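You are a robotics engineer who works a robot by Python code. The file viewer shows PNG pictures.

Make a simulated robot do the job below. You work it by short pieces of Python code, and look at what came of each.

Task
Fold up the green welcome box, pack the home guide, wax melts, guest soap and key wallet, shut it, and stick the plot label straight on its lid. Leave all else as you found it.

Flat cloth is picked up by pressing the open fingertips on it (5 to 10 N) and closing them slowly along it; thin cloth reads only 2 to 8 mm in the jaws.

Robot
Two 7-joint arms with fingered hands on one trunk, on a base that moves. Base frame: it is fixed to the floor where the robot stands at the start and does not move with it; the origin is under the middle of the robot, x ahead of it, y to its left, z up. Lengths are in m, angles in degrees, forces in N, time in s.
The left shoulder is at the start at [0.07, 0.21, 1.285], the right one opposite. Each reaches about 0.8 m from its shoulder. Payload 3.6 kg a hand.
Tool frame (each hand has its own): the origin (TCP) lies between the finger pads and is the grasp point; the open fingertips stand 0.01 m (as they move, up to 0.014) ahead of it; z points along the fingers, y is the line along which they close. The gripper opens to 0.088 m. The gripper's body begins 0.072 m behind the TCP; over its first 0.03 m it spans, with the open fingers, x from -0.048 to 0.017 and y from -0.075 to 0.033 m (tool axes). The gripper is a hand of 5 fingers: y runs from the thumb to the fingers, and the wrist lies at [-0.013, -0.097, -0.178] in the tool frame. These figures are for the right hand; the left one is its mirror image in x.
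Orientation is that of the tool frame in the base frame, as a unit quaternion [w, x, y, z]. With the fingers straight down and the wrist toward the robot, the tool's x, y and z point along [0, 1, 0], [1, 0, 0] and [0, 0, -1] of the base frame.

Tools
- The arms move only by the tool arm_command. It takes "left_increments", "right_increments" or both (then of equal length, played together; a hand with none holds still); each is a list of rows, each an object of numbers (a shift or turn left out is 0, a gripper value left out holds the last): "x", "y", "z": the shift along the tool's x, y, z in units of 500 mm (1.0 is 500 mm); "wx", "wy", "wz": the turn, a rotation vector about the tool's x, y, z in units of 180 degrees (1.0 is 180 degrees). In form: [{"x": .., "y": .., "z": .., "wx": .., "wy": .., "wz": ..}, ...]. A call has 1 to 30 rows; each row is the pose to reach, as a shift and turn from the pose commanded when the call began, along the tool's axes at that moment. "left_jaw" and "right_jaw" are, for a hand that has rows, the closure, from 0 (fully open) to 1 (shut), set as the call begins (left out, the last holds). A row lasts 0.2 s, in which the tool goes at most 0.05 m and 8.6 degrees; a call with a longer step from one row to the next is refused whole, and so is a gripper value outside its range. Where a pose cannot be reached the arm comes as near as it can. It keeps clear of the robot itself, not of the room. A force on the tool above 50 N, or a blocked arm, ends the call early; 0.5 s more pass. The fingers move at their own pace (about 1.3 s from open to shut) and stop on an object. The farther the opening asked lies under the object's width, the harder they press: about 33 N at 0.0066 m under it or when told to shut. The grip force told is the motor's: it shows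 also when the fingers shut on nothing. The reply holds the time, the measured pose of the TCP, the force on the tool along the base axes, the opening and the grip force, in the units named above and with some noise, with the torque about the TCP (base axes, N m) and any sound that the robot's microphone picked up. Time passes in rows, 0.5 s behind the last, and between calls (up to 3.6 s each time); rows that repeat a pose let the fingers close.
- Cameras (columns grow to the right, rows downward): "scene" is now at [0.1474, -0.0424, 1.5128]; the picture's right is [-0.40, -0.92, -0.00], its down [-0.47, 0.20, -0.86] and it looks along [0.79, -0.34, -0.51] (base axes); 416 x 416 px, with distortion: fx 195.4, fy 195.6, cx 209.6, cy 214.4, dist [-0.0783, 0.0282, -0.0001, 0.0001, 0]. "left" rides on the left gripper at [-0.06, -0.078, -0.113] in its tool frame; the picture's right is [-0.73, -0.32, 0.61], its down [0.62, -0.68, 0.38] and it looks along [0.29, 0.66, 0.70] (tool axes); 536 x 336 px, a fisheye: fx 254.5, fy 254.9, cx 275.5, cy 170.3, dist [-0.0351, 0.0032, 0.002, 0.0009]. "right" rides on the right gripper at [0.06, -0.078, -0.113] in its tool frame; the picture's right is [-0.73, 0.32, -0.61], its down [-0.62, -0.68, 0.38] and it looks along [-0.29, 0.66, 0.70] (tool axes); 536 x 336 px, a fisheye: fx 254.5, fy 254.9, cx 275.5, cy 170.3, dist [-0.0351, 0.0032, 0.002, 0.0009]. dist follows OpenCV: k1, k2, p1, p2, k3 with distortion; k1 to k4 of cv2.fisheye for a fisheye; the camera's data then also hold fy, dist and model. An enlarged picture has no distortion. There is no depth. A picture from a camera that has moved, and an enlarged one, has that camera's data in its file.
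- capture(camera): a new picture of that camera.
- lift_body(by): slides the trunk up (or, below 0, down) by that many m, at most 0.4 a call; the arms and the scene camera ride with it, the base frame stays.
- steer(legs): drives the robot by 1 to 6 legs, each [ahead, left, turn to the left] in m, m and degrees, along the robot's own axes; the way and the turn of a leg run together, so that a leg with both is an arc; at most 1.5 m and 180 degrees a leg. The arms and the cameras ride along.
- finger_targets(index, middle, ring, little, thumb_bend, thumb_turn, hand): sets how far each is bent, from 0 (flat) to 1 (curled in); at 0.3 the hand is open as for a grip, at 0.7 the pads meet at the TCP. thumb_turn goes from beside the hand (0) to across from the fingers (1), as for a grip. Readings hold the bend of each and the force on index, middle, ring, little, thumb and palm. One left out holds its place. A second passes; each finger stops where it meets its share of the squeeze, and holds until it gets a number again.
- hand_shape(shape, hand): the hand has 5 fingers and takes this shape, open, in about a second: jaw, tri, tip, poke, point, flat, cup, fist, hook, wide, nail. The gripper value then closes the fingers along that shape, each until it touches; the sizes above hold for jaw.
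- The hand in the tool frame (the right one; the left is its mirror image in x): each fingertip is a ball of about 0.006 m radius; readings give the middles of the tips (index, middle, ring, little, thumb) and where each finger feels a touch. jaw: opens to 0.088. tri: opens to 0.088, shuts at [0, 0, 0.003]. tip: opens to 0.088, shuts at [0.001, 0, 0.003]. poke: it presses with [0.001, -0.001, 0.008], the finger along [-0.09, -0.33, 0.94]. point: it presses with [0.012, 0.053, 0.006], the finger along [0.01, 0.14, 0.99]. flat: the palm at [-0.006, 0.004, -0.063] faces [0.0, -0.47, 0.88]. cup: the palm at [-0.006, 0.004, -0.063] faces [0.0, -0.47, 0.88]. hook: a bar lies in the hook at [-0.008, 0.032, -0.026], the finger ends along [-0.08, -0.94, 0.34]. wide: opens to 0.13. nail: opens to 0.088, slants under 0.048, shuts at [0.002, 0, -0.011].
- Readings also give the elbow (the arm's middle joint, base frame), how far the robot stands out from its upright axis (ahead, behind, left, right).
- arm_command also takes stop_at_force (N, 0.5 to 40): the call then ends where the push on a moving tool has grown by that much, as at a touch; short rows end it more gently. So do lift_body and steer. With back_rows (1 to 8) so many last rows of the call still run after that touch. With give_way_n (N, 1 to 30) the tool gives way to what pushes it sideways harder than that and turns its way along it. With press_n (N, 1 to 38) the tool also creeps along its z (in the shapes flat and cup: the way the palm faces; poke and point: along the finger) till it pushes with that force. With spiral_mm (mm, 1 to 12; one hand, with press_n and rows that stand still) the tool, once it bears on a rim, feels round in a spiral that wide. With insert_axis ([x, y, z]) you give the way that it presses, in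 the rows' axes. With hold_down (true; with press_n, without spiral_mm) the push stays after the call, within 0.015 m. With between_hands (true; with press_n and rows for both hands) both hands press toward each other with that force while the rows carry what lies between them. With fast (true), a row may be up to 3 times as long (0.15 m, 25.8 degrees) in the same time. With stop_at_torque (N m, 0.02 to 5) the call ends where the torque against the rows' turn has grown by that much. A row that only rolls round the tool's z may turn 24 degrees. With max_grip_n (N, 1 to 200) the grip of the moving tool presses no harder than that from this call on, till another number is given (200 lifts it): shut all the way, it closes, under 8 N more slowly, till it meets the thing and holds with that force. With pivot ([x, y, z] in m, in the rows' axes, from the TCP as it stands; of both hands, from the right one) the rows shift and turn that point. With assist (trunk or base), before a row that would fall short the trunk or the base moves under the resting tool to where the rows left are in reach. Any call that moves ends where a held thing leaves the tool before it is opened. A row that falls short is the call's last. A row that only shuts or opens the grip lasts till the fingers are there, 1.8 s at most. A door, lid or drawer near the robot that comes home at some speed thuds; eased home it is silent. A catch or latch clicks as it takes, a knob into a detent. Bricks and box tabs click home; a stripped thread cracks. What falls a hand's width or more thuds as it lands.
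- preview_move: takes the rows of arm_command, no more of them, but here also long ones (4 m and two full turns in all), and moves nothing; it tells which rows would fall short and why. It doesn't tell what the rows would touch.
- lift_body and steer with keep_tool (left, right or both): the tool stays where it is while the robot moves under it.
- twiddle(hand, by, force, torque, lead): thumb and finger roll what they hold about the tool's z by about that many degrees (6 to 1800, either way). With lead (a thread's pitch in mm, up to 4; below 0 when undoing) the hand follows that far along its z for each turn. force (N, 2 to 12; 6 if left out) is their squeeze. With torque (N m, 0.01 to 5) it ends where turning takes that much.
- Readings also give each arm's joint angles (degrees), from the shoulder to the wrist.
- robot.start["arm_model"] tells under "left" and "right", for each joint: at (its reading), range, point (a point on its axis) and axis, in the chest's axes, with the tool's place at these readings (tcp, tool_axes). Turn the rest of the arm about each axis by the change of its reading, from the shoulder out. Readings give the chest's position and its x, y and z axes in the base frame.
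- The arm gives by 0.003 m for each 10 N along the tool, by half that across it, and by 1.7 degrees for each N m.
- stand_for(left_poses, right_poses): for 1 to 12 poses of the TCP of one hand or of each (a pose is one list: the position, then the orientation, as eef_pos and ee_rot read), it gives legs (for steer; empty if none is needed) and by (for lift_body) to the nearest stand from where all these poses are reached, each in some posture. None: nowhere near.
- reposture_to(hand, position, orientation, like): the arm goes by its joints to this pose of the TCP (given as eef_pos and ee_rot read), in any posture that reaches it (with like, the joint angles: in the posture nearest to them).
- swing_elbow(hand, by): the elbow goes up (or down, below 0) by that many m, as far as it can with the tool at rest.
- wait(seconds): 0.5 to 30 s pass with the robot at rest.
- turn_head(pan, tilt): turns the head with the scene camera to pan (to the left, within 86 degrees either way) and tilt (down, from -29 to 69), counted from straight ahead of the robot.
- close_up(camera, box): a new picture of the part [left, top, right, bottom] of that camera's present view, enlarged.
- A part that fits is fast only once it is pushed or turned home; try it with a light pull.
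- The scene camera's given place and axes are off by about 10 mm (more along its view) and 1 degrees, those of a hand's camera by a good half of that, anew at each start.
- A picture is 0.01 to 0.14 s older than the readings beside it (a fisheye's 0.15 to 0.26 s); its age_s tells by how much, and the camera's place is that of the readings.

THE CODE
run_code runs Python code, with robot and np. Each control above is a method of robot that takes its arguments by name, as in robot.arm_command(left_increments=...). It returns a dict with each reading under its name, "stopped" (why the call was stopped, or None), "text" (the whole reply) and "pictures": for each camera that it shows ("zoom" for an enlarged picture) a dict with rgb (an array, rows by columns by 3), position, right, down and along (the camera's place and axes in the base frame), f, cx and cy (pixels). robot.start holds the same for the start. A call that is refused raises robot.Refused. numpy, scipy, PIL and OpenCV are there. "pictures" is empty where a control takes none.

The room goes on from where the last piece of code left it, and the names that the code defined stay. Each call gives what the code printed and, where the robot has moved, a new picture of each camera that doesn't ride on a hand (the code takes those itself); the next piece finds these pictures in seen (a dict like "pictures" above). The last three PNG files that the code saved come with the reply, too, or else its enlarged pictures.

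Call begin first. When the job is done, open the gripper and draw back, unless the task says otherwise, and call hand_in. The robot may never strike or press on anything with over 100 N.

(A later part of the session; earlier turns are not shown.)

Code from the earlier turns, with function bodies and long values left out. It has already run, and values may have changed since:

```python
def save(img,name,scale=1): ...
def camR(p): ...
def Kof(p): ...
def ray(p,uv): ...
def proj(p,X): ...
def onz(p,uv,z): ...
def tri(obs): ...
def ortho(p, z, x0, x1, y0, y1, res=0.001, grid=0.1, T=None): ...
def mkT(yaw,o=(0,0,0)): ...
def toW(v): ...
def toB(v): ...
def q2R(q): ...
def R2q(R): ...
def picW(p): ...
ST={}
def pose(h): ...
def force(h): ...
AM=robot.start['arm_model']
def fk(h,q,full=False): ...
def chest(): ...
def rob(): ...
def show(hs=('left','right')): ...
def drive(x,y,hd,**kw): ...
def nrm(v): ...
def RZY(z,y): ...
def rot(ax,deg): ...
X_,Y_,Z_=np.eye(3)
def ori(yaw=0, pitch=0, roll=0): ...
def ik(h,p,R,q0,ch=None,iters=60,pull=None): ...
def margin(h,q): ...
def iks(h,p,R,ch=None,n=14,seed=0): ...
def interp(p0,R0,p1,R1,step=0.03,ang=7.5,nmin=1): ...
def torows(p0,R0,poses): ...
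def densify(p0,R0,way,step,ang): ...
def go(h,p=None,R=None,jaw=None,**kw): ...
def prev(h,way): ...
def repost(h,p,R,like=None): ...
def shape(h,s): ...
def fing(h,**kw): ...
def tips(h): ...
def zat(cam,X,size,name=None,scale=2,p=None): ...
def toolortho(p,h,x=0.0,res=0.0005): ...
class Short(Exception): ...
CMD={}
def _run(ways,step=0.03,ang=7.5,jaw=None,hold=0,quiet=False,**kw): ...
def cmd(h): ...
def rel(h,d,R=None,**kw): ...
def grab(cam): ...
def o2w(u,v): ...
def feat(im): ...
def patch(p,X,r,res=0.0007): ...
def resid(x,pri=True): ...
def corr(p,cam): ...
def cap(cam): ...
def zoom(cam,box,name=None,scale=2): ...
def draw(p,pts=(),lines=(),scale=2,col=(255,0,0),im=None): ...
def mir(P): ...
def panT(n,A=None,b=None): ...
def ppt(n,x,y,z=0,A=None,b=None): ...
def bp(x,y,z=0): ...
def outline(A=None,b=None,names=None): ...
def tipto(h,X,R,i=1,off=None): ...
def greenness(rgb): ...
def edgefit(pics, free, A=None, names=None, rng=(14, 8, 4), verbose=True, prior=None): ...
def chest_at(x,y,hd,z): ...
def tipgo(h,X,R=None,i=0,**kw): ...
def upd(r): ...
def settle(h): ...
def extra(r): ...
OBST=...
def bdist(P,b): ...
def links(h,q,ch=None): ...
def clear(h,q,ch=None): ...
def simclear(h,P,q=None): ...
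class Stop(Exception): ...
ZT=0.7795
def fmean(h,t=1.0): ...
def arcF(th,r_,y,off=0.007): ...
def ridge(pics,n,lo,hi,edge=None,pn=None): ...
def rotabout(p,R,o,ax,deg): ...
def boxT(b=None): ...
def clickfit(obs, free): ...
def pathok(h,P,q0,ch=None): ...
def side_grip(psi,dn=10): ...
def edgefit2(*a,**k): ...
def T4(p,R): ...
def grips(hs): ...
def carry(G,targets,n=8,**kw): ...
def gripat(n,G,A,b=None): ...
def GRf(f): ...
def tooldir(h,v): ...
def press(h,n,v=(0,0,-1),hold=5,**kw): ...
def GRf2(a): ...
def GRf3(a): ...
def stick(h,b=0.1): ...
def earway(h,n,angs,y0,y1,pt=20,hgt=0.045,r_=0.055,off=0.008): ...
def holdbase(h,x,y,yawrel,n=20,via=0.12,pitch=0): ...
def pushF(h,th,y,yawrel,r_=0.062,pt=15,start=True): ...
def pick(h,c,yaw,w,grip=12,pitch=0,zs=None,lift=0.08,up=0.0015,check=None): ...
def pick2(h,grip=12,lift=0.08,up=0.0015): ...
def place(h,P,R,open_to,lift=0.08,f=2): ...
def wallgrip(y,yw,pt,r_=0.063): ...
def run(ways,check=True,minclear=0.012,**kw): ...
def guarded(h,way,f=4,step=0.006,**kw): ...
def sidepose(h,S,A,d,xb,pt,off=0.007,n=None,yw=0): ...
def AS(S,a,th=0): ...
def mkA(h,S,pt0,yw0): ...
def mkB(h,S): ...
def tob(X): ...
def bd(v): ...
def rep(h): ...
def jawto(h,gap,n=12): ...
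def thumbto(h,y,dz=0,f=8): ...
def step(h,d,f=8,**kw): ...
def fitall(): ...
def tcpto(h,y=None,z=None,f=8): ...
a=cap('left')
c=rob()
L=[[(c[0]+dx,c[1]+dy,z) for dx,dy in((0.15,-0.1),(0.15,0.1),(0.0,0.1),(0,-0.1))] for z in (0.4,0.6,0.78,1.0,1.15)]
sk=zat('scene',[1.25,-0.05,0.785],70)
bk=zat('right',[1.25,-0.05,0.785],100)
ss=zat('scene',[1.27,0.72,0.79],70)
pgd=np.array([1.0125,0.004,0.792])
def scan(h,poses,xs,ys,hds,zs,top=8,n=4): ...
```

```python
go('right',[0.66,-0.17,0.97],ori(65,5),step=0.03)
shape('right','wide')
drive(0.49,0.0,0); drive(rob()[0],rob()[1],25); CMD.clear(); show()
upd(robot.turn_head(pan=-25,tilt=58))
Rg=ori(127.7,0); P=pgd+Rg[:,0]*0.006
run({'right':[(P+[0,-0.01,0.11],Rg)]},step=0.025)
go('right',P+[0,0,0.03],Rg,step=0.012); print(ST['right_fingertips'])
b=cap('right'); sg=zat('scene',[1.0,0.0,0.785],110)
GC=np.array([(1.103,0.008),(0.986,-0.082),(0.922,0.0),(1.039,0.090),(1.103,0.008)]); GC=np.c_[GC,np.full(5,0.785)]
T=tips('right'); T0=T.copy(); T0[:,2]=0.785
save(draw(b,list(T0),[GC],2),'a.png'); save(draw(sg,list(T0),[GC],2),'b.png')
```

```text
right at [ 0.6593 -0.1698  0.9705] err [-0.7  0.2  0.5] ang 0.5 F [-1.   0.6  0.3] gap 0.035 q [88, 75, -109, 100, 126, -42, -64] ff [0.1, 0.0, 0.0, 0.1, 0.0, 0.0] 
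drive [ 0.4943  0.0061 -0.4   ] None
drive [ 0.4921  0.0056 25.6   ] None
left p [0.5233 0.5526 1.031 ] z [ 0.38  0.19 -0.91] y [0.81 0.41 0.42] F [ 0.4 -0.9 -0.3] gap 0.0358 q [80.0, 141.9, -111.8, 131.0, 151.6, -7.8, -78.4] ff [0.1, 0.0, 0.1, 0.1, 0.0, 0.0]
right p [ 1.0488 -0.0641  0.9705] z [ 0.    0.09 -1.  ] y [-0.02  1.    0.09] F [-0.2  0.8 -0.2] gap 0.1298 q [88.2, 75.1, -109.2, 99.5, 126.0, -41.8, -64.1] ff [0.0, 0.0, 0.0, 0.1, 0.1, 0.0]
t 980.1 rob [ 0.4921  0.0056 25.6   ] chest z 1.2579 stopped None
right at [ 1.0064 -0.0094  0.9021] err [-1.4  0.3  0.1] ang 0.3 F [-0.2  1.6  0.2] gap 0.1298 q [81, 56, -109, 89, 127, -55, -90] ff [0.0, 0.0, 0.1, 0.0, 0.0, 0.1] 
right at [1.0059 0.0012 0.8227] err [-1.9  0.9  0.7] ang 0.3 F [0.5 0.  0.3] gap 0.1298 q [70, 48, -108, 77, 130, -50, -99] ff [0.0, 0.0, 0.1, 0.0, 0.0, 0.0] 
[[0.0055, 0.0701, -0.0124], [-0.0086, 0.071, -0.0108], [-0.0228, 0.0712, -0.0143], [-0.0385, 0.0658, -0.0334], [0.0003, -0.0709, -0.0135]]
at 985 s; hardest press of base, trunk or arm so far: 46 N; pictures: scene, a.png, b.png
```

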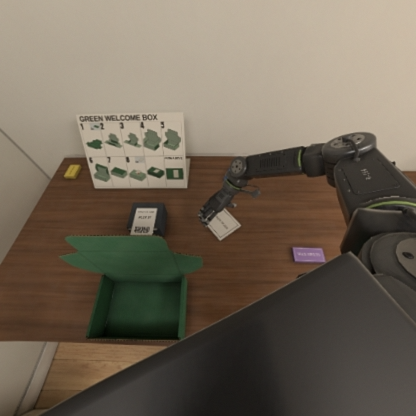

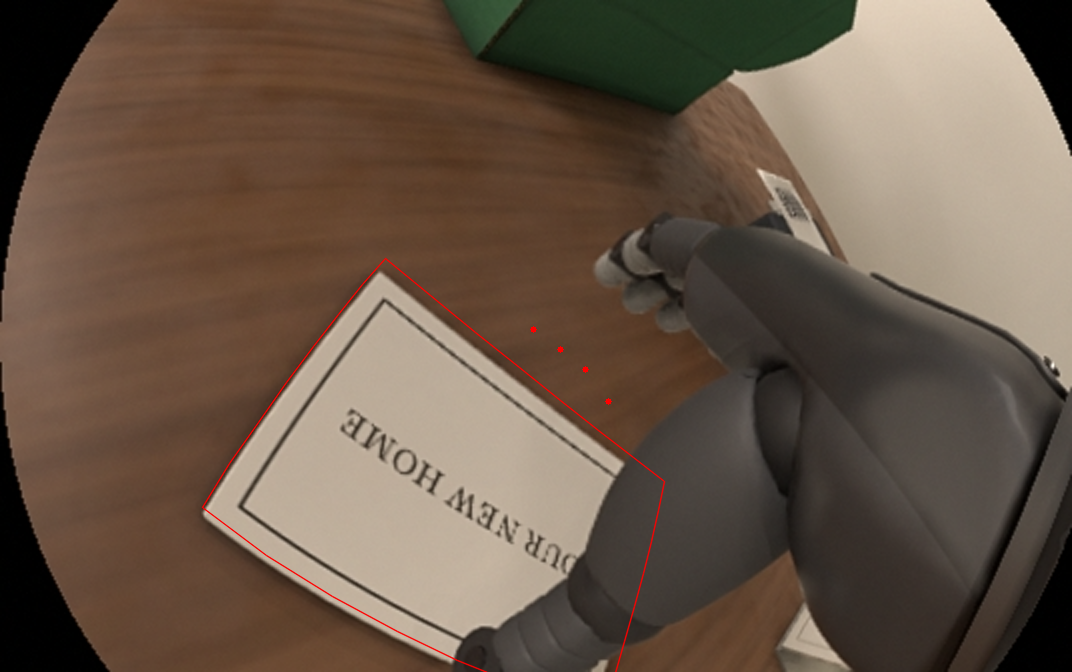

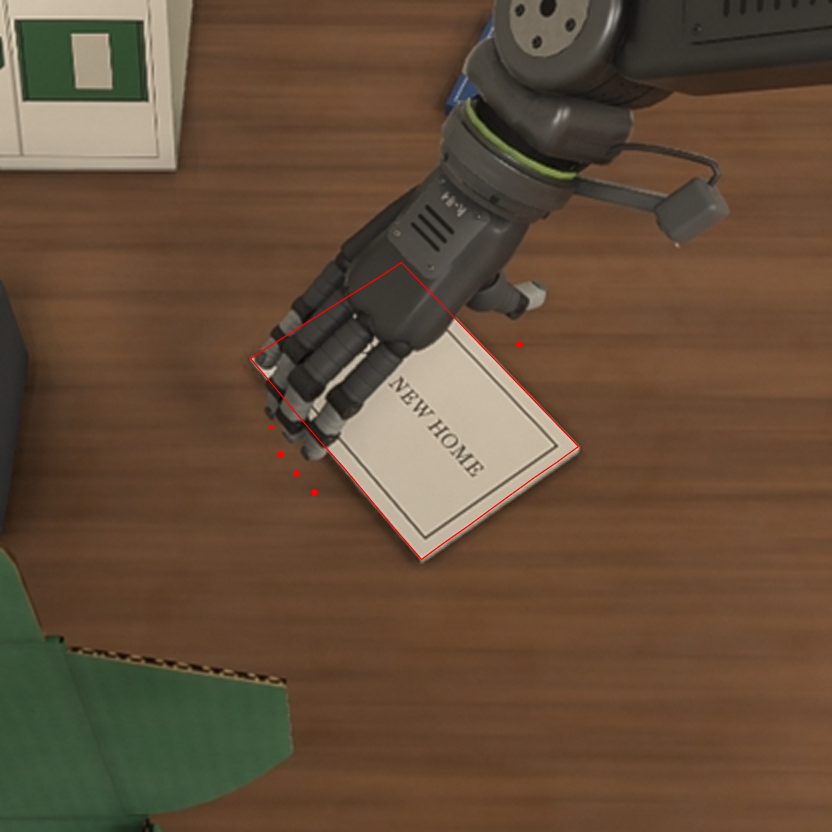

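```python
Rg=ori(127.7,0)@rot(X_,-1.2); P=pgd+Rg[:,0]*0.006-Rg[:,1]*0.0005
go('right',P+[0,0,0.012],Rg,step=0.006,jaw=0.115,hold=3,max_grip_n=200); print(ST['right_fingertips'])
rel('right',[0,0,-0.03],step=0.003,stop_at_force=2,minclear=0)
rel('right',[0,0,0],press_n=3,hold=3,minclear=0); print(ST.get('right_touch'))
rel('right',[0,0,0],jaw=1,max_grip_n=10,press_n=3,hold=6,minclear=0); print(ST.get('right_touch'),ST['right_fingertips'])
rel('right',[0,0,0.02],step=0.005,minclear=0); print(ST.get('right_touch'))
b=cap('right'); save(draw(b,[],[GC],2),'a.png')
```

```text
right at [ 1.0088 -0.0009  0.8026] err [ 0.8 -0.9 -1.4] ang 0.3 F [-0.6  0.4  0.3] gap 0.1145 q [66, 46, -106, 72, 132, -52, -103] ff [0.0, 0.1, 0.1, 0.1, 0.0, 0.0] 
[[0.0046, 0.0631, -0.0056], [-0.0106, 0.0638, -0.0046], [-0.0232, 0.0636, -0.0072], [-0.0369, 0.0596, -0.0258], [0.0, -0.0644, -0.006]]
  > ["stopped in row 10 (right hand): the force on the tool changed by as much as was asked; the commanded pose now lies on the row's line, as far along as the tool got"]
right at [ 1.0109 -0.0009  0.7805] err [2.1 0.1 7.9] ang 0.2 F [-0.3  0.2  1.6] gap 0.1157 q [63, 44, -105, 66, 132, -52, -106] ff [0.0, 0.0, 0.1, 0.0, 0.5, 0.0] STOP
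right at [ 1.0105 -0.0012  0.7802] err [-0.4 -0.3 -0.3] ang 0.4 F [-0.1 -0.8  5.2] gap 0.1132 q [62, 44, -104, 66, 132, -52, -106] ff [0.0, 1.8, 0.1, 0.0, 2.3, 0.0] 
[None, [-0.0079, 0.0663, 0.0016], None, None, [-0.0002, -0.0629, -0.0004]]
right at [ 1.009  -0.      0.7853] err [-1.6  1.2  5.1] ang 0.1 F [-0.4  0.7  4. ] gap 0.0997 q [63, 44, -104, 67, 132, -52, -106] ff [6.4, 4.5, 1.8, 0.0, 10.6, 0.0] 
[[0.0049, 0.0537, 0.0004], [-0.0073, 0.058, 0.0039], [-0.0226, 0.0524, -0.0001], None, [0.0001, -0.0532, -0.003]] [[0.0058, 0.0557, -0.0006], [-0.0089, 0.0568, -0.0001], [-0.0229, 0.0562, -0.0028], [-0.0364, 0.0488, -0.0164], [-0.0003, -0.0571, -0.0021]]
  > ['stopped in row 4 (right hand): the held thing left the tool; the commanded pose is now the measured one']
right at [ 1.0104 -0.0012  0.7977] err [ 1.4 -1.2 -7.6] ang 0.5 F [0.1 1.1 0.4] gap 0.0686 q [65, 46, -104, 70, 130, -52, -103] ff [0.0, 0.1, 0.0, 0.0, 0.0, 0.0] STOP
Traceback (most recent call last):
  File "code110", line 7, in <module>
    rel('right',[0,0,0.02],step=0.005,minclear=0); print(ST.get('right_touch'))
    ~~~^^^^^^^^^^^^^^^^^^^^^^^^^^^^^^^^^^^^^^^^^^
  File "code14", line 31, in rel
    def rel(h,d,R=None,**kw): return go(h,cmd(h)[0]+np.array(d,float),R,**kw)
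                                     ~~^^^^^^^^^^^^^^^^^^^^^^^^^^^^^^^^^^^^^^
  File "code10", line 74, in go
    def go(h,p=None,R=None,jaw=None,**kw): return run({h:[(p,R)]},jaw=None if jaw is None else {h:jaw},**kw)
                                                  ~~~^^^^^^^^^^^^^^^^^^^^^^^^^^^^^^^^^^^^^^^^^^^^^^^^^^^^^^^
  File "code66", line 13, in run
    if 'leant' in r['text'] or (r['stopped'] and not ('stop_at_force' in kw and 'as much as was asked' in r['text'])): raise Stop(r['stopped'])
                                                                                                                       ^^^^^^^^^^^^^^^^^^^^^^^^
Stop: stopped in row 4 (right hand): the held thing left the tool; the commanded pose is now the measured one
at 994 s; hardest press of base, trunk or arm so far: 46 N; pictures: scene
```

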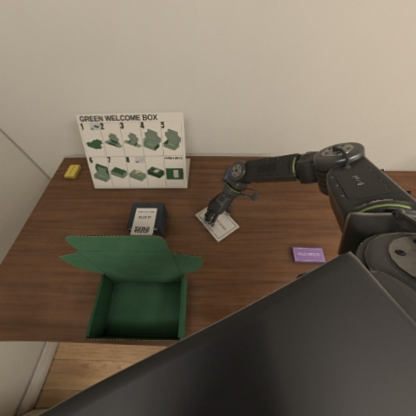

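```python
rel('right',[0,0,0.025],step=0.01,jaw=0,hold=4,quiet=True,minclear=0)
b=cap('right'); bz=zat('right',[0.986,-0.082,0.785],50); save(draw(b,[],[GC],2),'a.png')
V=[[(0.986,-0.082,z) for z in (0.7795,0.7895)]]
save(draw(bz,[(0.986,-0.082,z) for z in (0.7795,0.7845,0.7895)],[GC],1.5),'b.png')
```

```text
at 998 s; hardest press of base, trunk or arm so far: 46 N; pictures: scene, a.png, b.png
```

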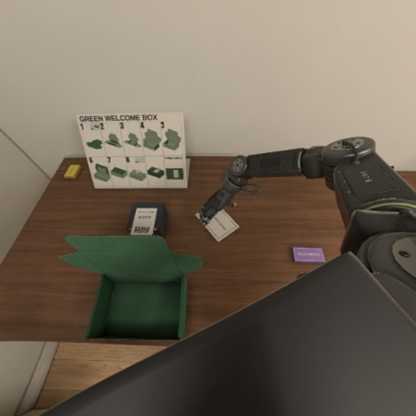

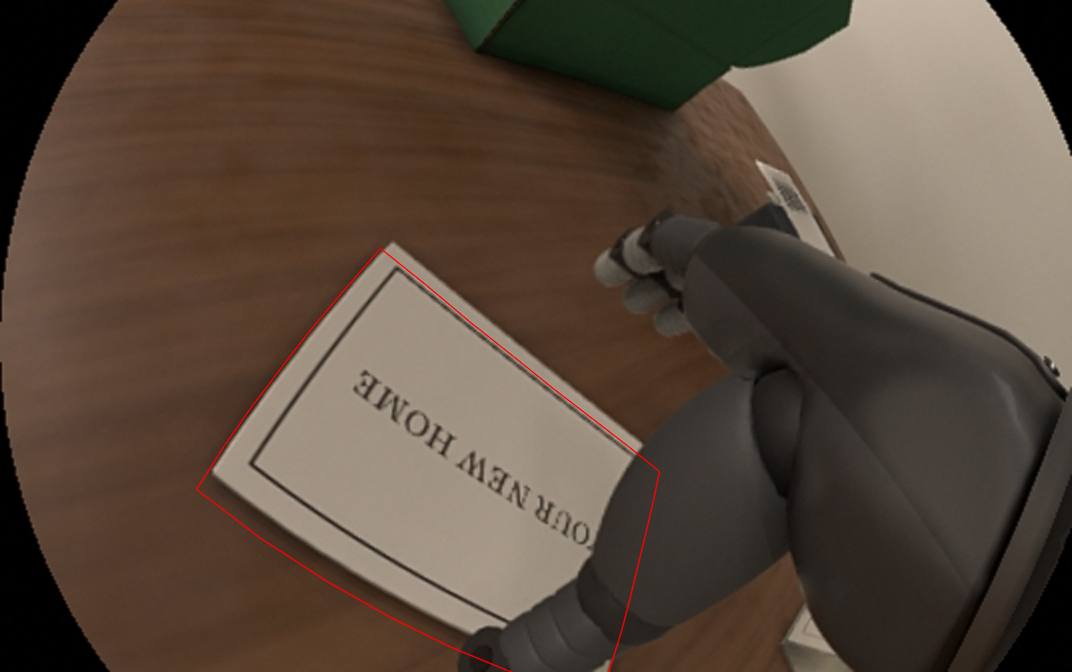

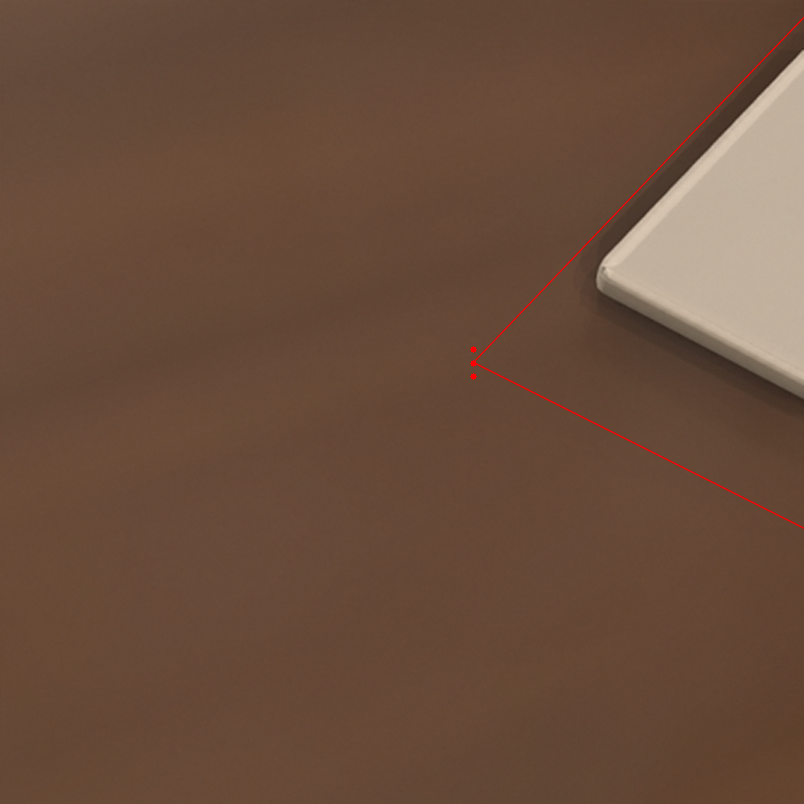

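```python
import inspect
show()
```

```text
left p [0.5234 0.5527 1.0311] z [ 0.38  0.19 -0.91] y [0.81 0.4  0.42] F [-1.   0.5  0.5] gap 0.0358 q [79.9, 141.9, -111.7, 131.0, 151.6, -7.8, -78.4] ff [0.1, 0.0, 0.0, 0.1, 0.0, 0.0]
right p [1.0103 0.0001 0.8217] z [-0.01  0.01 -1.  ] y [-0.61  0.79  0.01] F [-0.1  0.2 -0.3] gap 0.1295 q [67.3, 48.5, -104.1, 75.0, 128.7, -53.0, -99.2] ff [0.0, 0.0, 0.0, 0.0, 0.0, 0.0]
t 998.0 rob [ 0.4921  0.0056 25.5   ] chest z 1.2572 stopped None
at 998 s; hardest press of base, trunk or arm so far: 46 N; pictures: none, as the robot has not moved
```

```python
ps=cap('scene'); pr=cap('right')
save(ps['rgb'],'a.png',2); save(pr['rgb'],'b.png',2)
im=ortho(ps,ZT+0.007,0.55,1.35,-0.45,0.45,res=0.001,grid=0.1); save(im,'c.png',1)
print(GC)
print(OBST)
```

```text
[[ 1.103  0.008  0.785]
 [ 0.986 -0.082  0.785]
 [ 0.922  0.     0.785]
 [ 1.039  0.09   0.785]
 [ 1.103  0.008  0.785]]
{'cab': ([-0.8, 0.615, 0], [0.265, 1.1, 0.825]), 'table': ([0.585, -0.6, 0.745], [1.4, 0.81, 0.78]), 'wallL': ([-2, 1.03, 0], [2, 1.2, 3]), 'wallB': ([1.4, -3, 0], [1.6, 2, 3]), 'card': ([1.17, 0.14, 0.78], [1.36, 0.6, 1.08]), 'disp': ([0.93, 0.2, 0.78], [1.06, 0.335, 0.88]), 'box': ([0.6, 0.108, 0.78], [0.772, 0.362, 0.862]), 'lid': ([0.765, 0.05, 0.86], [0.785, 0.42, 1.095])}
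at 998 s; hardest press of base, trunk or arm so far: 46 N; pictures: a.png, b.png, c.png
```

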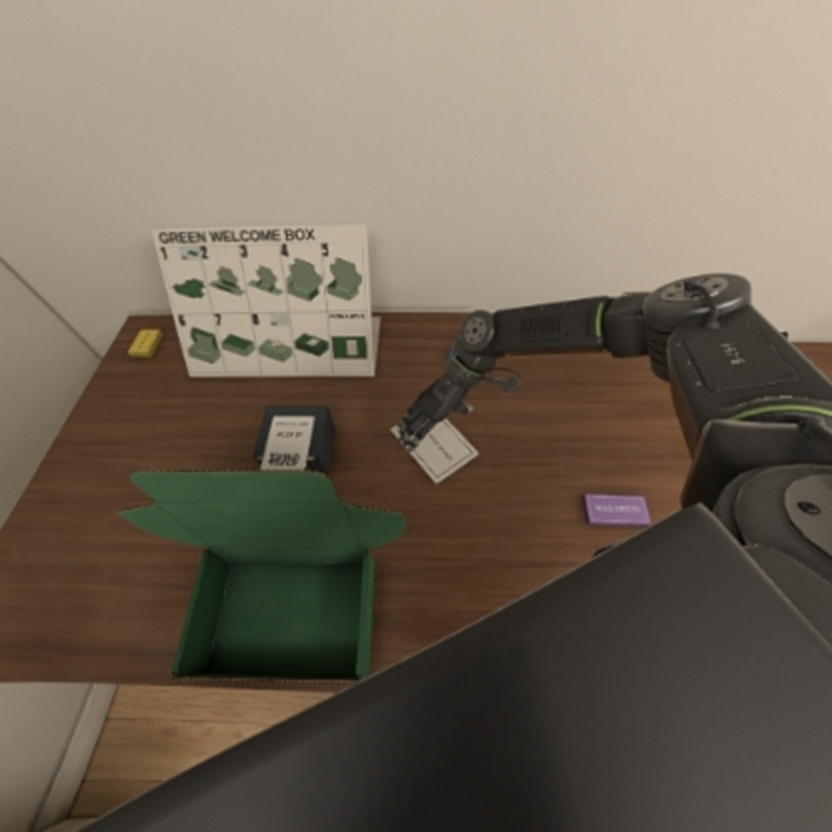

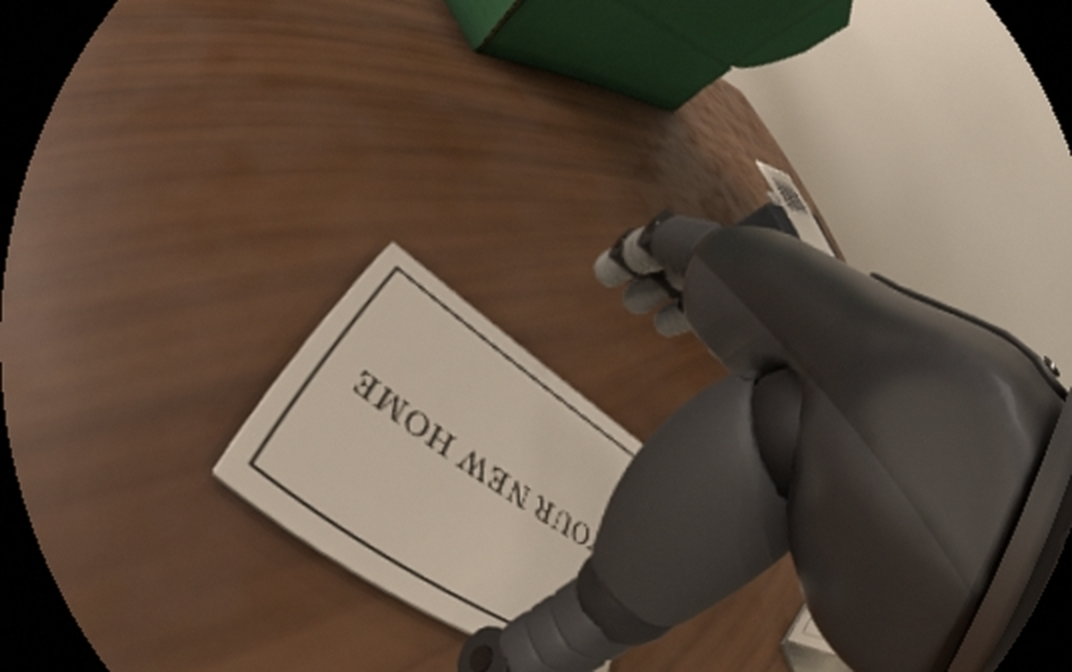

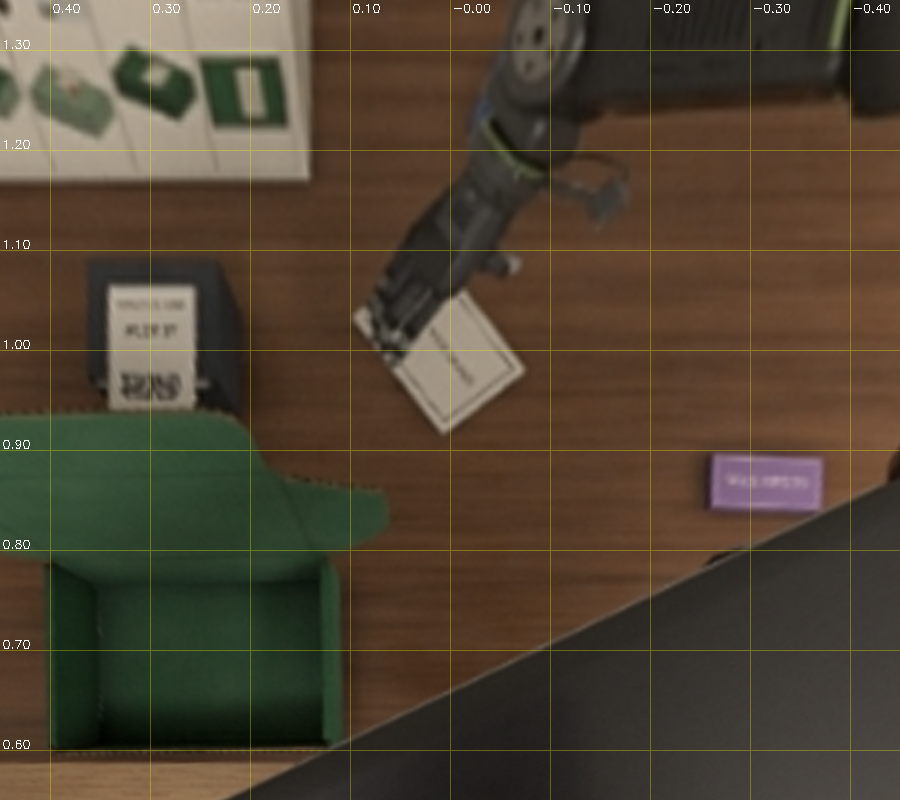

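```python
a=onz(pr,(393/2,242/2),ZT+0.007); b=onz(pr,(213/2,472/2),ZT+0.007); print(a,b,np.linalg.norm(a-b))
print(tips('right')); print(ST['right_fingertips'])
print(AM['right']['range'],AM['left']['range'])
im=ortho(pr,ZT+0.007,0.9,1.12,-0.1,0.12,res=0.0003,grid=0.02); save(im,'a.png')
```

```text
[0.9212 0.005  0.7865] [ 0.9834 -0.0758  0.7865] 0.10197942459115918
[[ 0.9643  0.0525  0.8357]
 [ 0.9752  0.0618  0.8336]
 [ 0.9855  0.0699  0.8371]
 [ 1.0021  0.0735  0.8528]
 [ 1.0534 -0.0568  0.8341]]
[[0.0046, 0.0698, -0.013], [-0.0097, 0.0705, -0.0109], [-0.0228, 0.0707, -0.0144], [-0.0382, 0.0636, -0.0302], [0.0005, -0.0712, -0.0134]]
[[-66.0, 170.0], [-23.0, 147.0], [-147.0, 147.0], [2.0, 144.0], [-164.0, 164.0], [-81.0, 81.0], [-172.0, 172.0]] [[-66.0, 170.0], [-23.0, 147.0], [-147.0, 147.0], [2.0, 144.0], [-164.0, 164.0], [-81.0, 81.0], [-172.0, 172.0]]
at 998 s; hardest press of base, trunk or arm so far: 46 N; pictures: a.png
```

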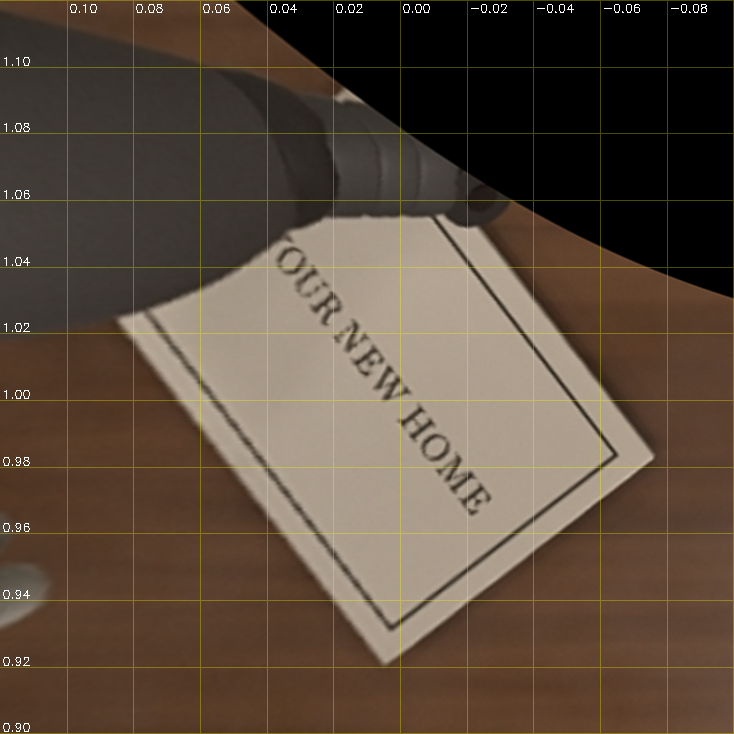

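```python
h='right'
gc=np.array([1.0109,0.0098]); R=ori(127.6)
P=np.array([gc[0],gc[1],0.80])+R[:,0]*0.004
go(h,P,R,jaw=0.09,step=0.008,hold=3,max_grip_n=200); print(ST['right_fingertips'])
rel(h,[0,0,-0.03],step=0.003,stop_at_force=2,minclear=0)
print(tips(h))
rel(h,[0,0,0],jaw=0.24,max_grip_n=4,hold=8,press_n=2,minclear=0)
print(tips(h),ST['right_touch'] if 'right_touch' in ST else None)
pr=cap('right'); save(pr['rgb'],'a.png',2)
```

```text
right at [1.0075 0.0069 0.8012] err [-0.3 -0.5  1.2] ang 0.2 F [0.5 0.  0. ] gap 0.1205 q [65, 46, -104, 72, 128, -52, -100] ff [0.0, 0.0, 0.0, 0.0, 0.0, 0.0] 
[[0.0041, 0.0639, -0.0074], [-0.0101, 0.0651, -0.0058], [-0.0225, 0.0652, -0.0096], [-0.0367, 0.0592, -0.0247], [-0.0002, -0.0643, -0.0072]]
  > ["stopped in row 10 (right hand): the force on the tool changed by as much as was asked; the commanded pose now lies on the row's line, as far along as the tool got"]
right at [1.0071 0.0065 0.7791] err [-0.3 -0.4  7.9] ang 0.1 F [-0.4 -0.3  0.2] gap 0.1195 q [62, 43, -104, 68, 130, -51, -104] ff [0.0, 0.5, 0.0, 0.0, 0.0, 0.1] STOP
[[ 0.9636  0.0544  0.7873]
 [ 0.9745  0.0639  0.7857]
 [ 0.985   0.0718  0.789 ]
 [ 0.999   0.0762  0.8055]
 [ 1.048  -0.0458  0.7865]]
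right at [1.0082 0.0062 0.7838] err [ 1.  -0.3  4.7] ang 0.3 F [-0.9  0.3  2. ] gap 0.1012 q [63, 44, -104, 68, 130, -51, -103] ff [1.8, 1.7, 1.5, 0.1, 3.2, 0.0] 
[[ 0.9694  0.0476  0.7866]
 [ 0.9794  0.0585  0.7853]
 [ 0.992   0.0649  0.7876]
 [ 1.0075  0.0661  0.8006]
 [ 1.0437 -0.0391  0.7866]] [[0.0052, 0.0521, -0.0012], [-0.0086, 0.0619, 0.0044], [-0.0228, 0.0516, -0.0007], None, [0.0004, -0.0528, -0.0028]]
at 1004 s; hardest press of base, trunk or arm so far: 46 N; pictures: scene, a.png
```

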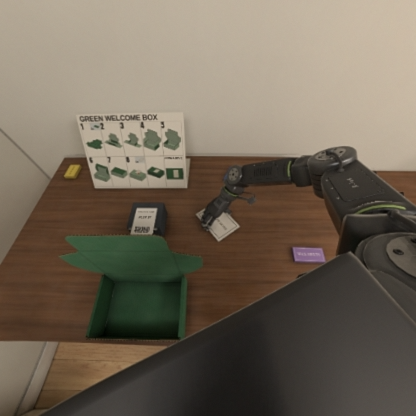

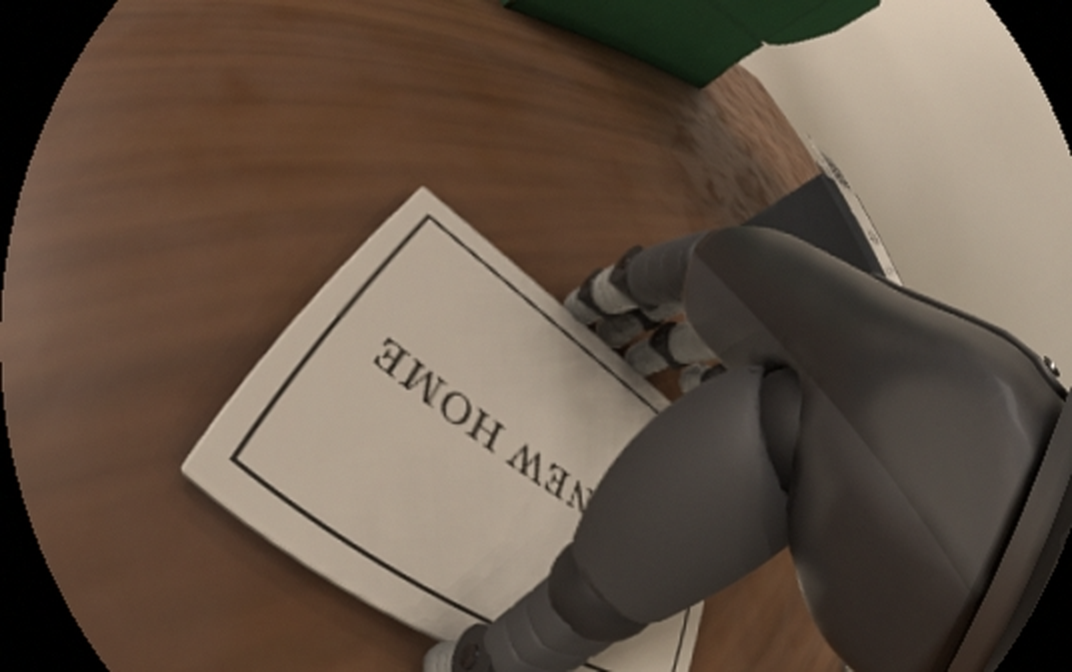

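```python
h='right'
p0,R0=pose(h)
run({h:[(np.array([0.90,-0.115,p0[2]]),ori(90))]},step=0.01,ang=3,press_n=2,minclear=0)
print(tips(h),ST.get('right_touch'))
pr=cap('right'); save(pr['rgb'],'a.png',2)
```

```text
right at [ 0.8986 -0.1143  0.7844] err [-1.4  0.7  0.6] ang 0.5 F [ 0.4 -0.3  1.8] gap 0.1025 q [58, 76, -116, 108, 111, -9, -67] ff [2.3, 1.9, 2.3, 0.0, 4.7, 0.0] 
[[ 0.8932 -0.0578  0.7867]
 [ 0.9073 -0.0562  0.7865]
 [ 0.9216 -0.058   0.788 ]
 [ 0.9346 -0.0664  0.8011]
 [ 0.8988 -0.1712  0.7863]] [[0.0049, 0.0528, -0.0022], [-0.0068, 0.0601, 0.0045], [-0.0233, 0.0533, -0.0013], None, [-0.0004, -0.0511, -0.0024]]
at 1008 s; hardest press of base, trunk or arm so far: 46 N; pictures: scene, a.png
```

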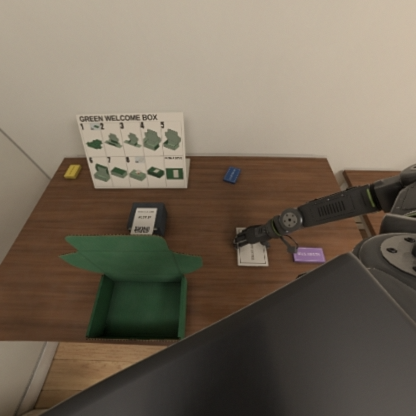

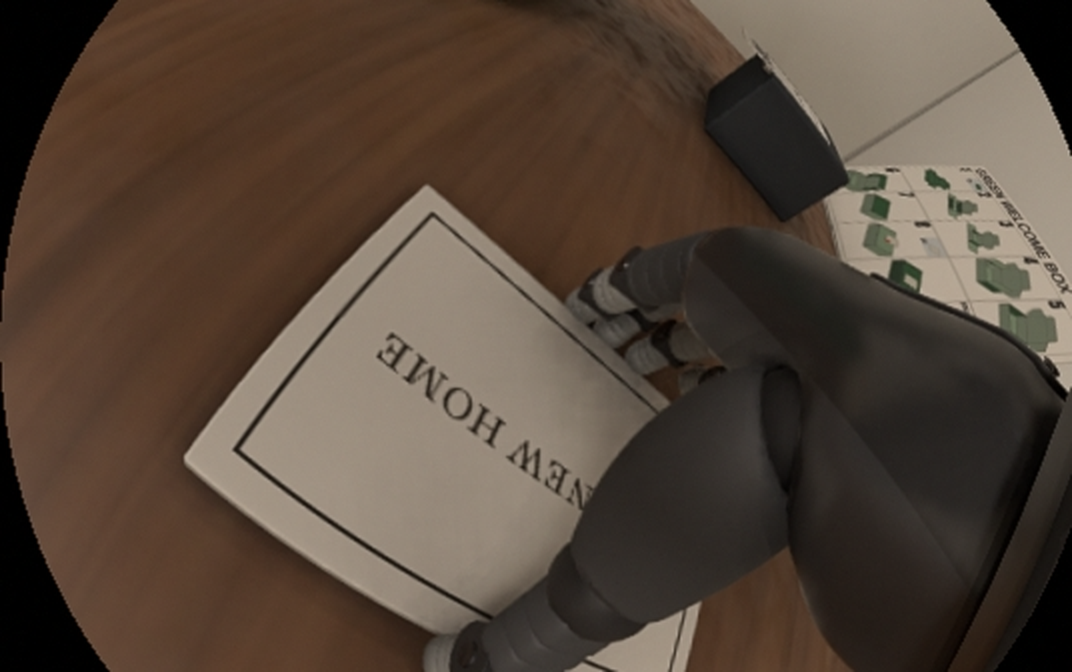

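```python
print('a'); scan('right',[(np.array([0.899,-0.115,0.784]),ori(90)),(np.array([0.75,-0.115,0.784]),ori(90)),(np.array([0.612,-0.115,0.784]),ori(90))],[0.2,0.3,0.35],[0.0,0.1],[0,25],[1.257],top=4)
print('b'); scan('right',[(np.array([0.57,-0.115,0.783]),side_grip(0,5)),(np.array([0.50,-0.115,0.783]),side_grip(0,5)),(np.array([0.55,-0.115,0.95]),side_grip(0,20))],[0.0,0.1,0.2],[-0.1,0.0,0.15],[-40,-20,0,25],[1.1,1.25],top=8)
print('c'); scan('right',[(np.array([0.687,0.225,0.84]),side_grip(90,28)),(np.array([0.687,0.15,0.98]),side_grip(90,28))],[0.2,0.3,0.4],[-0.1,0.0,0.15],[0,25,50],[1.1,1.25],top=8)
```

```text
a
(25.2, (0.35, 0.1, 25, 1.257), 25, 0.042, [41, 69, -82, 68, -40, 45, 77])
(24.4, (0.3, 0.1, 25, 1.257), 27, 0.041, [50, 59, -90, 49, -34, 54, 71])
(23.4, (0.35, 0.0, 0, 1.257), 27, 0.039, [62, 22, -99, 45, 129, -50, -91])
(22.2, (0.35, 0.1, 0, 1.257), 22, 0.039, [60, 29, -94, 38, 131, -59, -103])
b
(26.6, (0.1, 0.15, -40, 1.25), 27, 0.052, [59, 6, -118, 69, -2, -30, -87])
(23.6, (0.1, 0.15, -20, 1.25), 24, 0.054, [61, 28, -121, 88, -11, -43, -70])
(23.4, (0.1, 0.15, -40, 1.1), 23, 0.054, [84, 11, -122, 98, 17, -42, -87])
(20.8, (0.2, 0.15, -40, 1.25), 21, 0.052, [51, 23, -112, 92, -13, -40, -91])
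(18.2, (0.0, 0.0, -20, 1.25), 18, 0.053, [61, -5, -125, 56, 9, -40, -73])
(17.2, (0.0, 0.0, -20, 1.1), 17, 0.054, [85, 2, -124, 87, 26, -52, -75])
(16.5, (0.1, 0.15, -20, 1.1), 16, 0.051, [86, 36, -127, 114, 8, -52, -76])
(16.2, (0.0, 0.15, -40, 1.1), 16, 0.05, [87, -7, -129, 68, 34, -25, -90])
c
(-11.6, (0.4, -0.1, 50, 1.25), 1, -0.019, [11, 18, -44, 111, 17, -80, -171])
(-12.2, (0.2, 0.0, 25, 1.1), 1, -0.02, [117, 13, -146, 98, 130, -17, 165])
(-12.5, (0.3, 0.0, 50, 1.25), -1, -0.021, [8, 46, -41, 119, 35, -65, -171])
(-12.6, (0.3, -0.1, 50, 1.25), 1, -0.021, [91, 27, -140, 103, 38, -28, -106])
(-12.7, (0.3, 0.0, 50, 1.1), -1, -0.021, [106, 60, -129, 137, 57, -48, -133])
(-12.7, (0.4, 0.0, 25, 1.1), -1, -0.021, [69, 23, -90, 128, -127, 76, 40])
(-12.7, (0.4, 0.15, 25, 1.25), -1, -0.021, [-18, 25, -29, 132, -157, 80, -26])
(-12.9, (0.2, -0.1, 25, 1.25), 2, -0.021, [34, -13, -21, 58, -162, 75, -42])
at 1008 s; hardest press of base, trunk or arm so far: 46 N; pictures: none, as the robot has not moved
```

```python
OB_box=OBST.pop('box')
print('c'); scan('right',[(np.array([0.687,0.225,0.84]),side_grip(90,28)),(np.array([0.687,0.15,0.98]),side_grip(90,28))],[0.1,0.2,0.3,0.4],[-0.1,0.0,0.15],[0,25,50],[1.1,1.25],top=8,n=6)
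OBST['box']=OB_box
```

```text
c
(-3.4, (0.2, 0.0, 50, 1.25), -1, -0.006, [44, 61, -78, 105, 57, -43, -171])
(-3.6, (0.2, -0.1, 50, 1.25), 1, -0.006, [92, 31, -144, 89, 70, -14, -143])
(-3.9, (0.1, 0.15, 50, 1.25), 1, -0.007, [78, -2, 125, 96, 123, 78, -148])
(-3.9, (0.2, -0.1, 50, 1.1), 1, -0.007, [55, 49, -61, 105, 65, -72, -171])
(-3.9, (0.3, 0.0, 50, 1.1), -1, -0.006, [106, 60, -129, 137, 57, -48, -133])
(-4.0, (0.3, -0.1, 25, 1.25), 1, -0.007, [21, -9, -37, 79, -163, 79, -27])
(-4.1, (0.2, 0.15, 0, 1.25), 1, -0.007, [32, 6, -46, 77, -135, 80, -48])
(-4.2, (0.1, -0.1, 25, 1.1), 1, -0.007, [66, 1, -52, 46, -120, 76, -32])
at 1008 s; hardest press of base, trunk or arm so far: 46 N; pictures: none, as the robot has not moved
```

```python
OB_box=OBST.pop('box')
for psi,dn in [(90,30),(70,30),(70,40)]:
    print(psi,dn); scan('right',[(np.array([0.66,0.225,0.85]),side_grip(psi,dn)),(np.array([0.64,0.15,0.98]),side_grip(psi,dn))],[0.1,0.2,0.3],[-0.1,0.0,0.15,0.3],[-20,0,25,50],[1.25],top=4,n=6)
OBST['box']=OB_box
```

```text
90 30
(11.1, (0.1, 0.3, 25, 1.25), 14, 0.019, [15, 56, -29, 92, -105, 67, -53])
(11.0, (0.2, 0.3, 25, 1.25), 15, 0.018, [-7, 63, -21, 114, -112, 59, -39])
(10.5, (0.2, 0.3, -20, 1.25), 14, 0.018, [87, 4, -133, 75, 129, -33, 116])
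(9.7, (0.1, 0.3, 50, 1.25), 10, 0.016, [-46, 113, -34, 101, 48, 19, -158])
70 30
(15.0, (0.1, 0.3, 25, 1.25), 15, 0.042, [7, 56, -24, 100, 64, -62, 154])
(10.4, (0.3, -0.1, 25, 1.25), 10, 0.046, [90, -12, -137, 85, 63, -32, -105])
(7.6, (0.1, 0.0, 50, 1.25), 8, 0.041, [89, 53, -134, 97, 59, -27, -133])
(7.6, (0.3, 0.0, 25, 1.25), 8, 0.044, [88, 7, -134, 107, 41, -42, -96])
70 40
(18.1, (0.1, 0.0, 50, 1.25), 18, 0.034, [85, 52, -123, 93, 76, -41, -151])
(15.4, (0.1, -0.1, 50, 1.25), 15, 0.033, [83, 35, -121, 74, 88, -43, -157])
(15.3, (0.2, -0.1, 25, 1.25), 15, 0.036, [85, -8, -131, 61, 101, -41, -156])
(15.1, (0.1, 0.15, 50, 1.25), 15, 0.033, [7, 76, -38, 109, -118, 54, 11])
at 1008 s; hardest press of base, trunk or arm so far: 46 N; pictures: none, as the robot has not moved
```

```python
h='right'
try:
    rel(h,[0,0,0.003],step=0.001,hold=2,minclear=0); print(ST.get('right_touch'))
    rel(h,[0,0,0.005],step=0.001,hold=2,minclear=0); print(ST.get('right_touch'))
    for i in range(3):
        r=upd(robot.wait(seconds=3)); print(ST['right_finger_gap'],ST['right_finger forces'],ST.get('right_touch'),force(h),extra(r))
except Stop as e: print('stop',e)
pr=cap('right'); save(pr['rgb'],'a.png',2)
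```

```text
right at [ 0.897  -0.1137  0.7864] err [-1.7  0.7 -1. ] ang 0.3 F [ 0.3 -1.4  2.2] gap 0.1011 q [59, 76, -117, 109, 110, -9, -66] ff [1.9, 0.6, 1.4, 0.1, 4.0, 0.0] 
[[0.0049, 0.0536, -0.0007], [-0.0101, 0.0528, -0.0001], [-0.0236, 0.0529, -0.0001], None, [0.0004, -0.0523, -0.0022]]
right at [ 0.8989 -0.1138  0.7918] err [ 0.3  0.5 -0.6] ang 0.2 F [-0.2  0.4  2.5] gap 0.0971 q [60, 76, -117, 110, 108, -10, -64] ff [1.0, 1.4, 0.1, 0.0, 1.5, 0.1] 
[[0.0048, 0.0521, 0.0047], [-0.0083, 0.0565, 0.0057], None, None, [0.0001, -0.0471, 0.0004]]
0.1004 [0.1, 1.3, 0.0, 0.0, 0.0, 0.1] [None, [-0.0091, 0.056, 0.0051], None, None, None] [-0.2822  0.0192  2.4   ] []
0.1001 [0.0, 2.1, 0.0, 0.0, 0.0, 0.0] [None, [-0.0094, 0.0558, 0.0054], None, None, None] [ 0.3287 -0.3768  1.6   ] []
0.0997 [0.0, 2.2, 0.1, 0.1, 0.1, 0.1] [None, [-0.0096, 0.0565, 0.0055], None, None, None] [ 0.2149 -1.0069  3.3   ] []
at 1021 s; hardest press of base, trunk or arm so far: 46 N; pictures: scene, a.png
```

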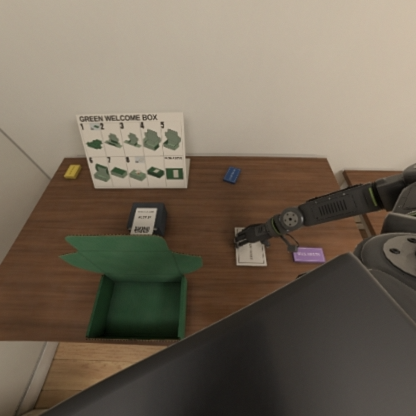

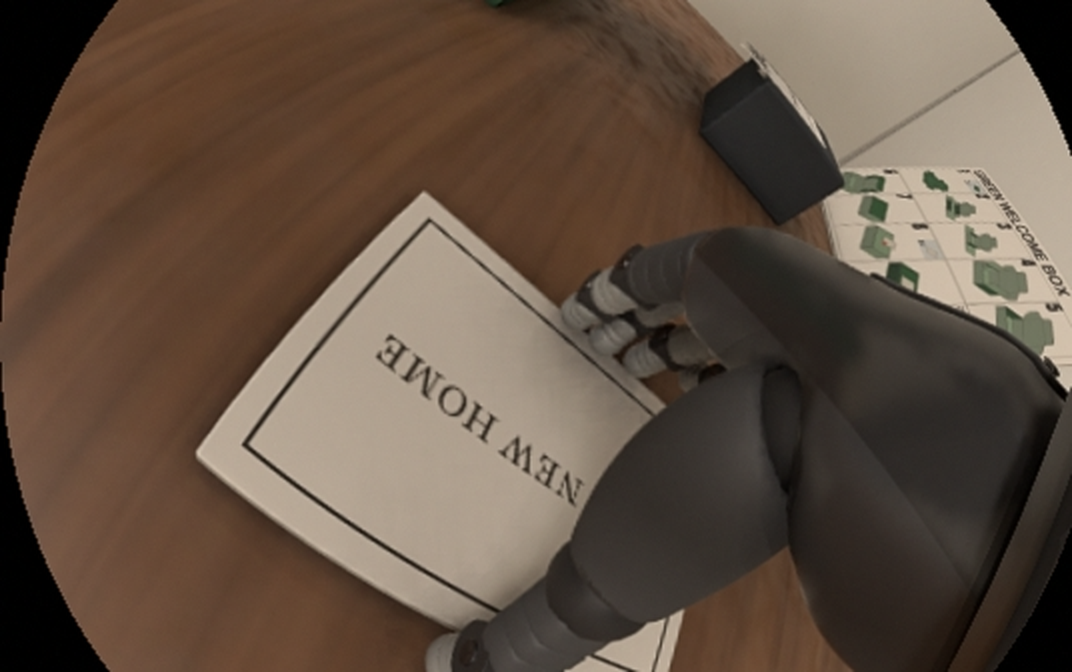

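```python
h='right'
rel(h,[0,0,0.015],step=0.005,minclear=0,quiet=True)
rel(h,[0,0,0.06],jaw=0.09,max_grip_n=200,step=0.02)
drive(0.35,0.0,0); CMD.clear(); show()
upd(robot.turn_head(pan=-5,tilt=55))
for m in iks('left',np.array([0.62,0.42,1.05]),ori(-20,20))[:5]: print(m)
ps=cap('scene'); im=ortho(ps,ZT+0.006,0.55,1.1,-0.45,0.15,res=0.0007,grid=0.05); save(im,'c.png',1)
```

```text
> ['stopped in row 2 (right hand): the held thing left the tool; the commanded pose is now the measured one']
Traceback (most recent call last):
  File "code121", line 2, in <module>
    rel(h,[0,0,0.015],step=0.005,minclear=0,quiet=True)
    ~~~^^^^^^^^^^^^^^^^^^^^^^^^^^^^^^^^^^^^^^^^^^^^^^^^
  File "code14", line 31, in rel
    def rel(h,d,R=None,**kw): return go(h,cmd(h)[0]+np.array(d,float),R,**kw)
                                     ~~^^^^^^^^^^^^^^^^^^^^^^^^^^^^^^^^^^^^^^
  File "code10", line 74, in go
    def go(h,p=None,R=None,jaw=None,**kw): return run({h:[(p,R)]},jaw=None if jaw is None else {h:jaw},**kw)
                                                  ~~~^^^^^^^^^^^^^^^^^^^^^^^^^^^^^^^^^^^^^^^^^^^^^^^^^^^^^^^
  File "code66", line 13, in run
    if 'leant' in r['text'] or (r['stopped'] and not ('stop_at_force' in kw and 'as much as was asked' in r['text'])): raise Stop(r['stopped'])
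                                                                                                                       ^^^^^^^^^^^^^^^^^^^^^^^^
Stop: stopped in row 2 (right hand): the held thing left the tool; the commanded pose is now the measured one
at 1022 s; hardest press of base, trunk or arm so far: 46 N; pictures: scene
```

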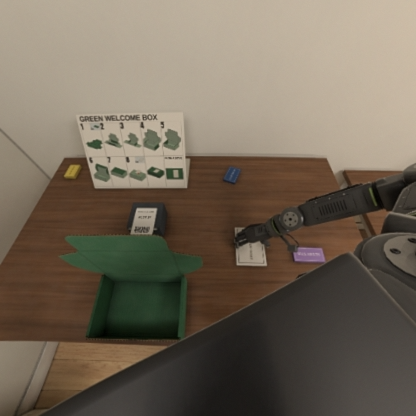

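```python
h='right'
rel(h,[0,0,0.07],jaw=0.09,max_grip_n=200,step=0.015)
drive(0.35,0.0,0); CMD.clear(); show()
upd(robot.turn_head(pan=-45,tilt=55))
for m in iks('left',np.array([0.62,0.42,1.05]),ori(-20,20))[:5]: print(m)
ps=cap('scene'); im=ortho(ps,ZT+0.006,0.55,1.1,-0.45,0.15,res=0.0007,grid=0.05); save(im,'c.png',1)
```

```text
right at [ 0.8997 -0.1131  0.8604] err [ 0.8  0.3 -1.8] ang 0.2 F [0.6 0.1 0.5] gap 0.1184 q [70, 86, -116, 121, 93, -20, -47] ff [0.0, 0.0, 0.0, 0.0, 0.0, 0.0] 
drive [ 0.3541 -0.0013  0.8   ] None
left p [0.6114 0.4814 1.0307] z [ 0.42  0.01 -0.91] y [0.91 0.02 0.42] F [-0.  -1.2  0.3] gap 0.0358 q [79.8, 141.9, -111.6, 131.1, 151.6, -7.8, -78.3] ff [0.0, 0.0, 0.1, 0.0, 0.0, 0.1]
right p [ 0.6697 -0.279   0.8606] z [ 0.01 -0.01 -1.  ] y [ 0.42  0.91 -0.  ] F [ 0.1 -0.1 -0.2] gap 0.1184 q [69.6, 86.2, -116.4, 121.1, 93.6, -19.9, -47.5] ff [0.0, 0.1, 0.0, 0.1, 0.0, 0.0]
t 1026.0 rob [ 0.3541 -0.0013  0.8   ] chest z 1.2576 stopped None
(9.988602840698746, array([-47.,  26.,  68., 134.,  96., -70., -37.]), array([0.24, 0.37, 1.07]))
(9.98607237435013, array([  71.,  137., -101.,  134.,  150.,  -21.,  -78.]), array([0.22, 0.44, 1.32]))
(9.979806150119458, array([ 51., 135., -94., 134.,  18.,  19.,  56.]), array([0.27, 0.45, 1.38]))
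(9.974585497994525, array([  71.,  137., -101.,  134.,  -30.,   21.,  101.]), array([0.23, 0.44, 1.32]))
(9.966422658788588, array([  47.,  135.,  -93.,  134., -154.,  -20., -131.]), array([0.27, 0.45, 1.39]))
at 1027 s; hardest press of base, trunk or arm so far: 46 N; pictures: scene, c.png
```

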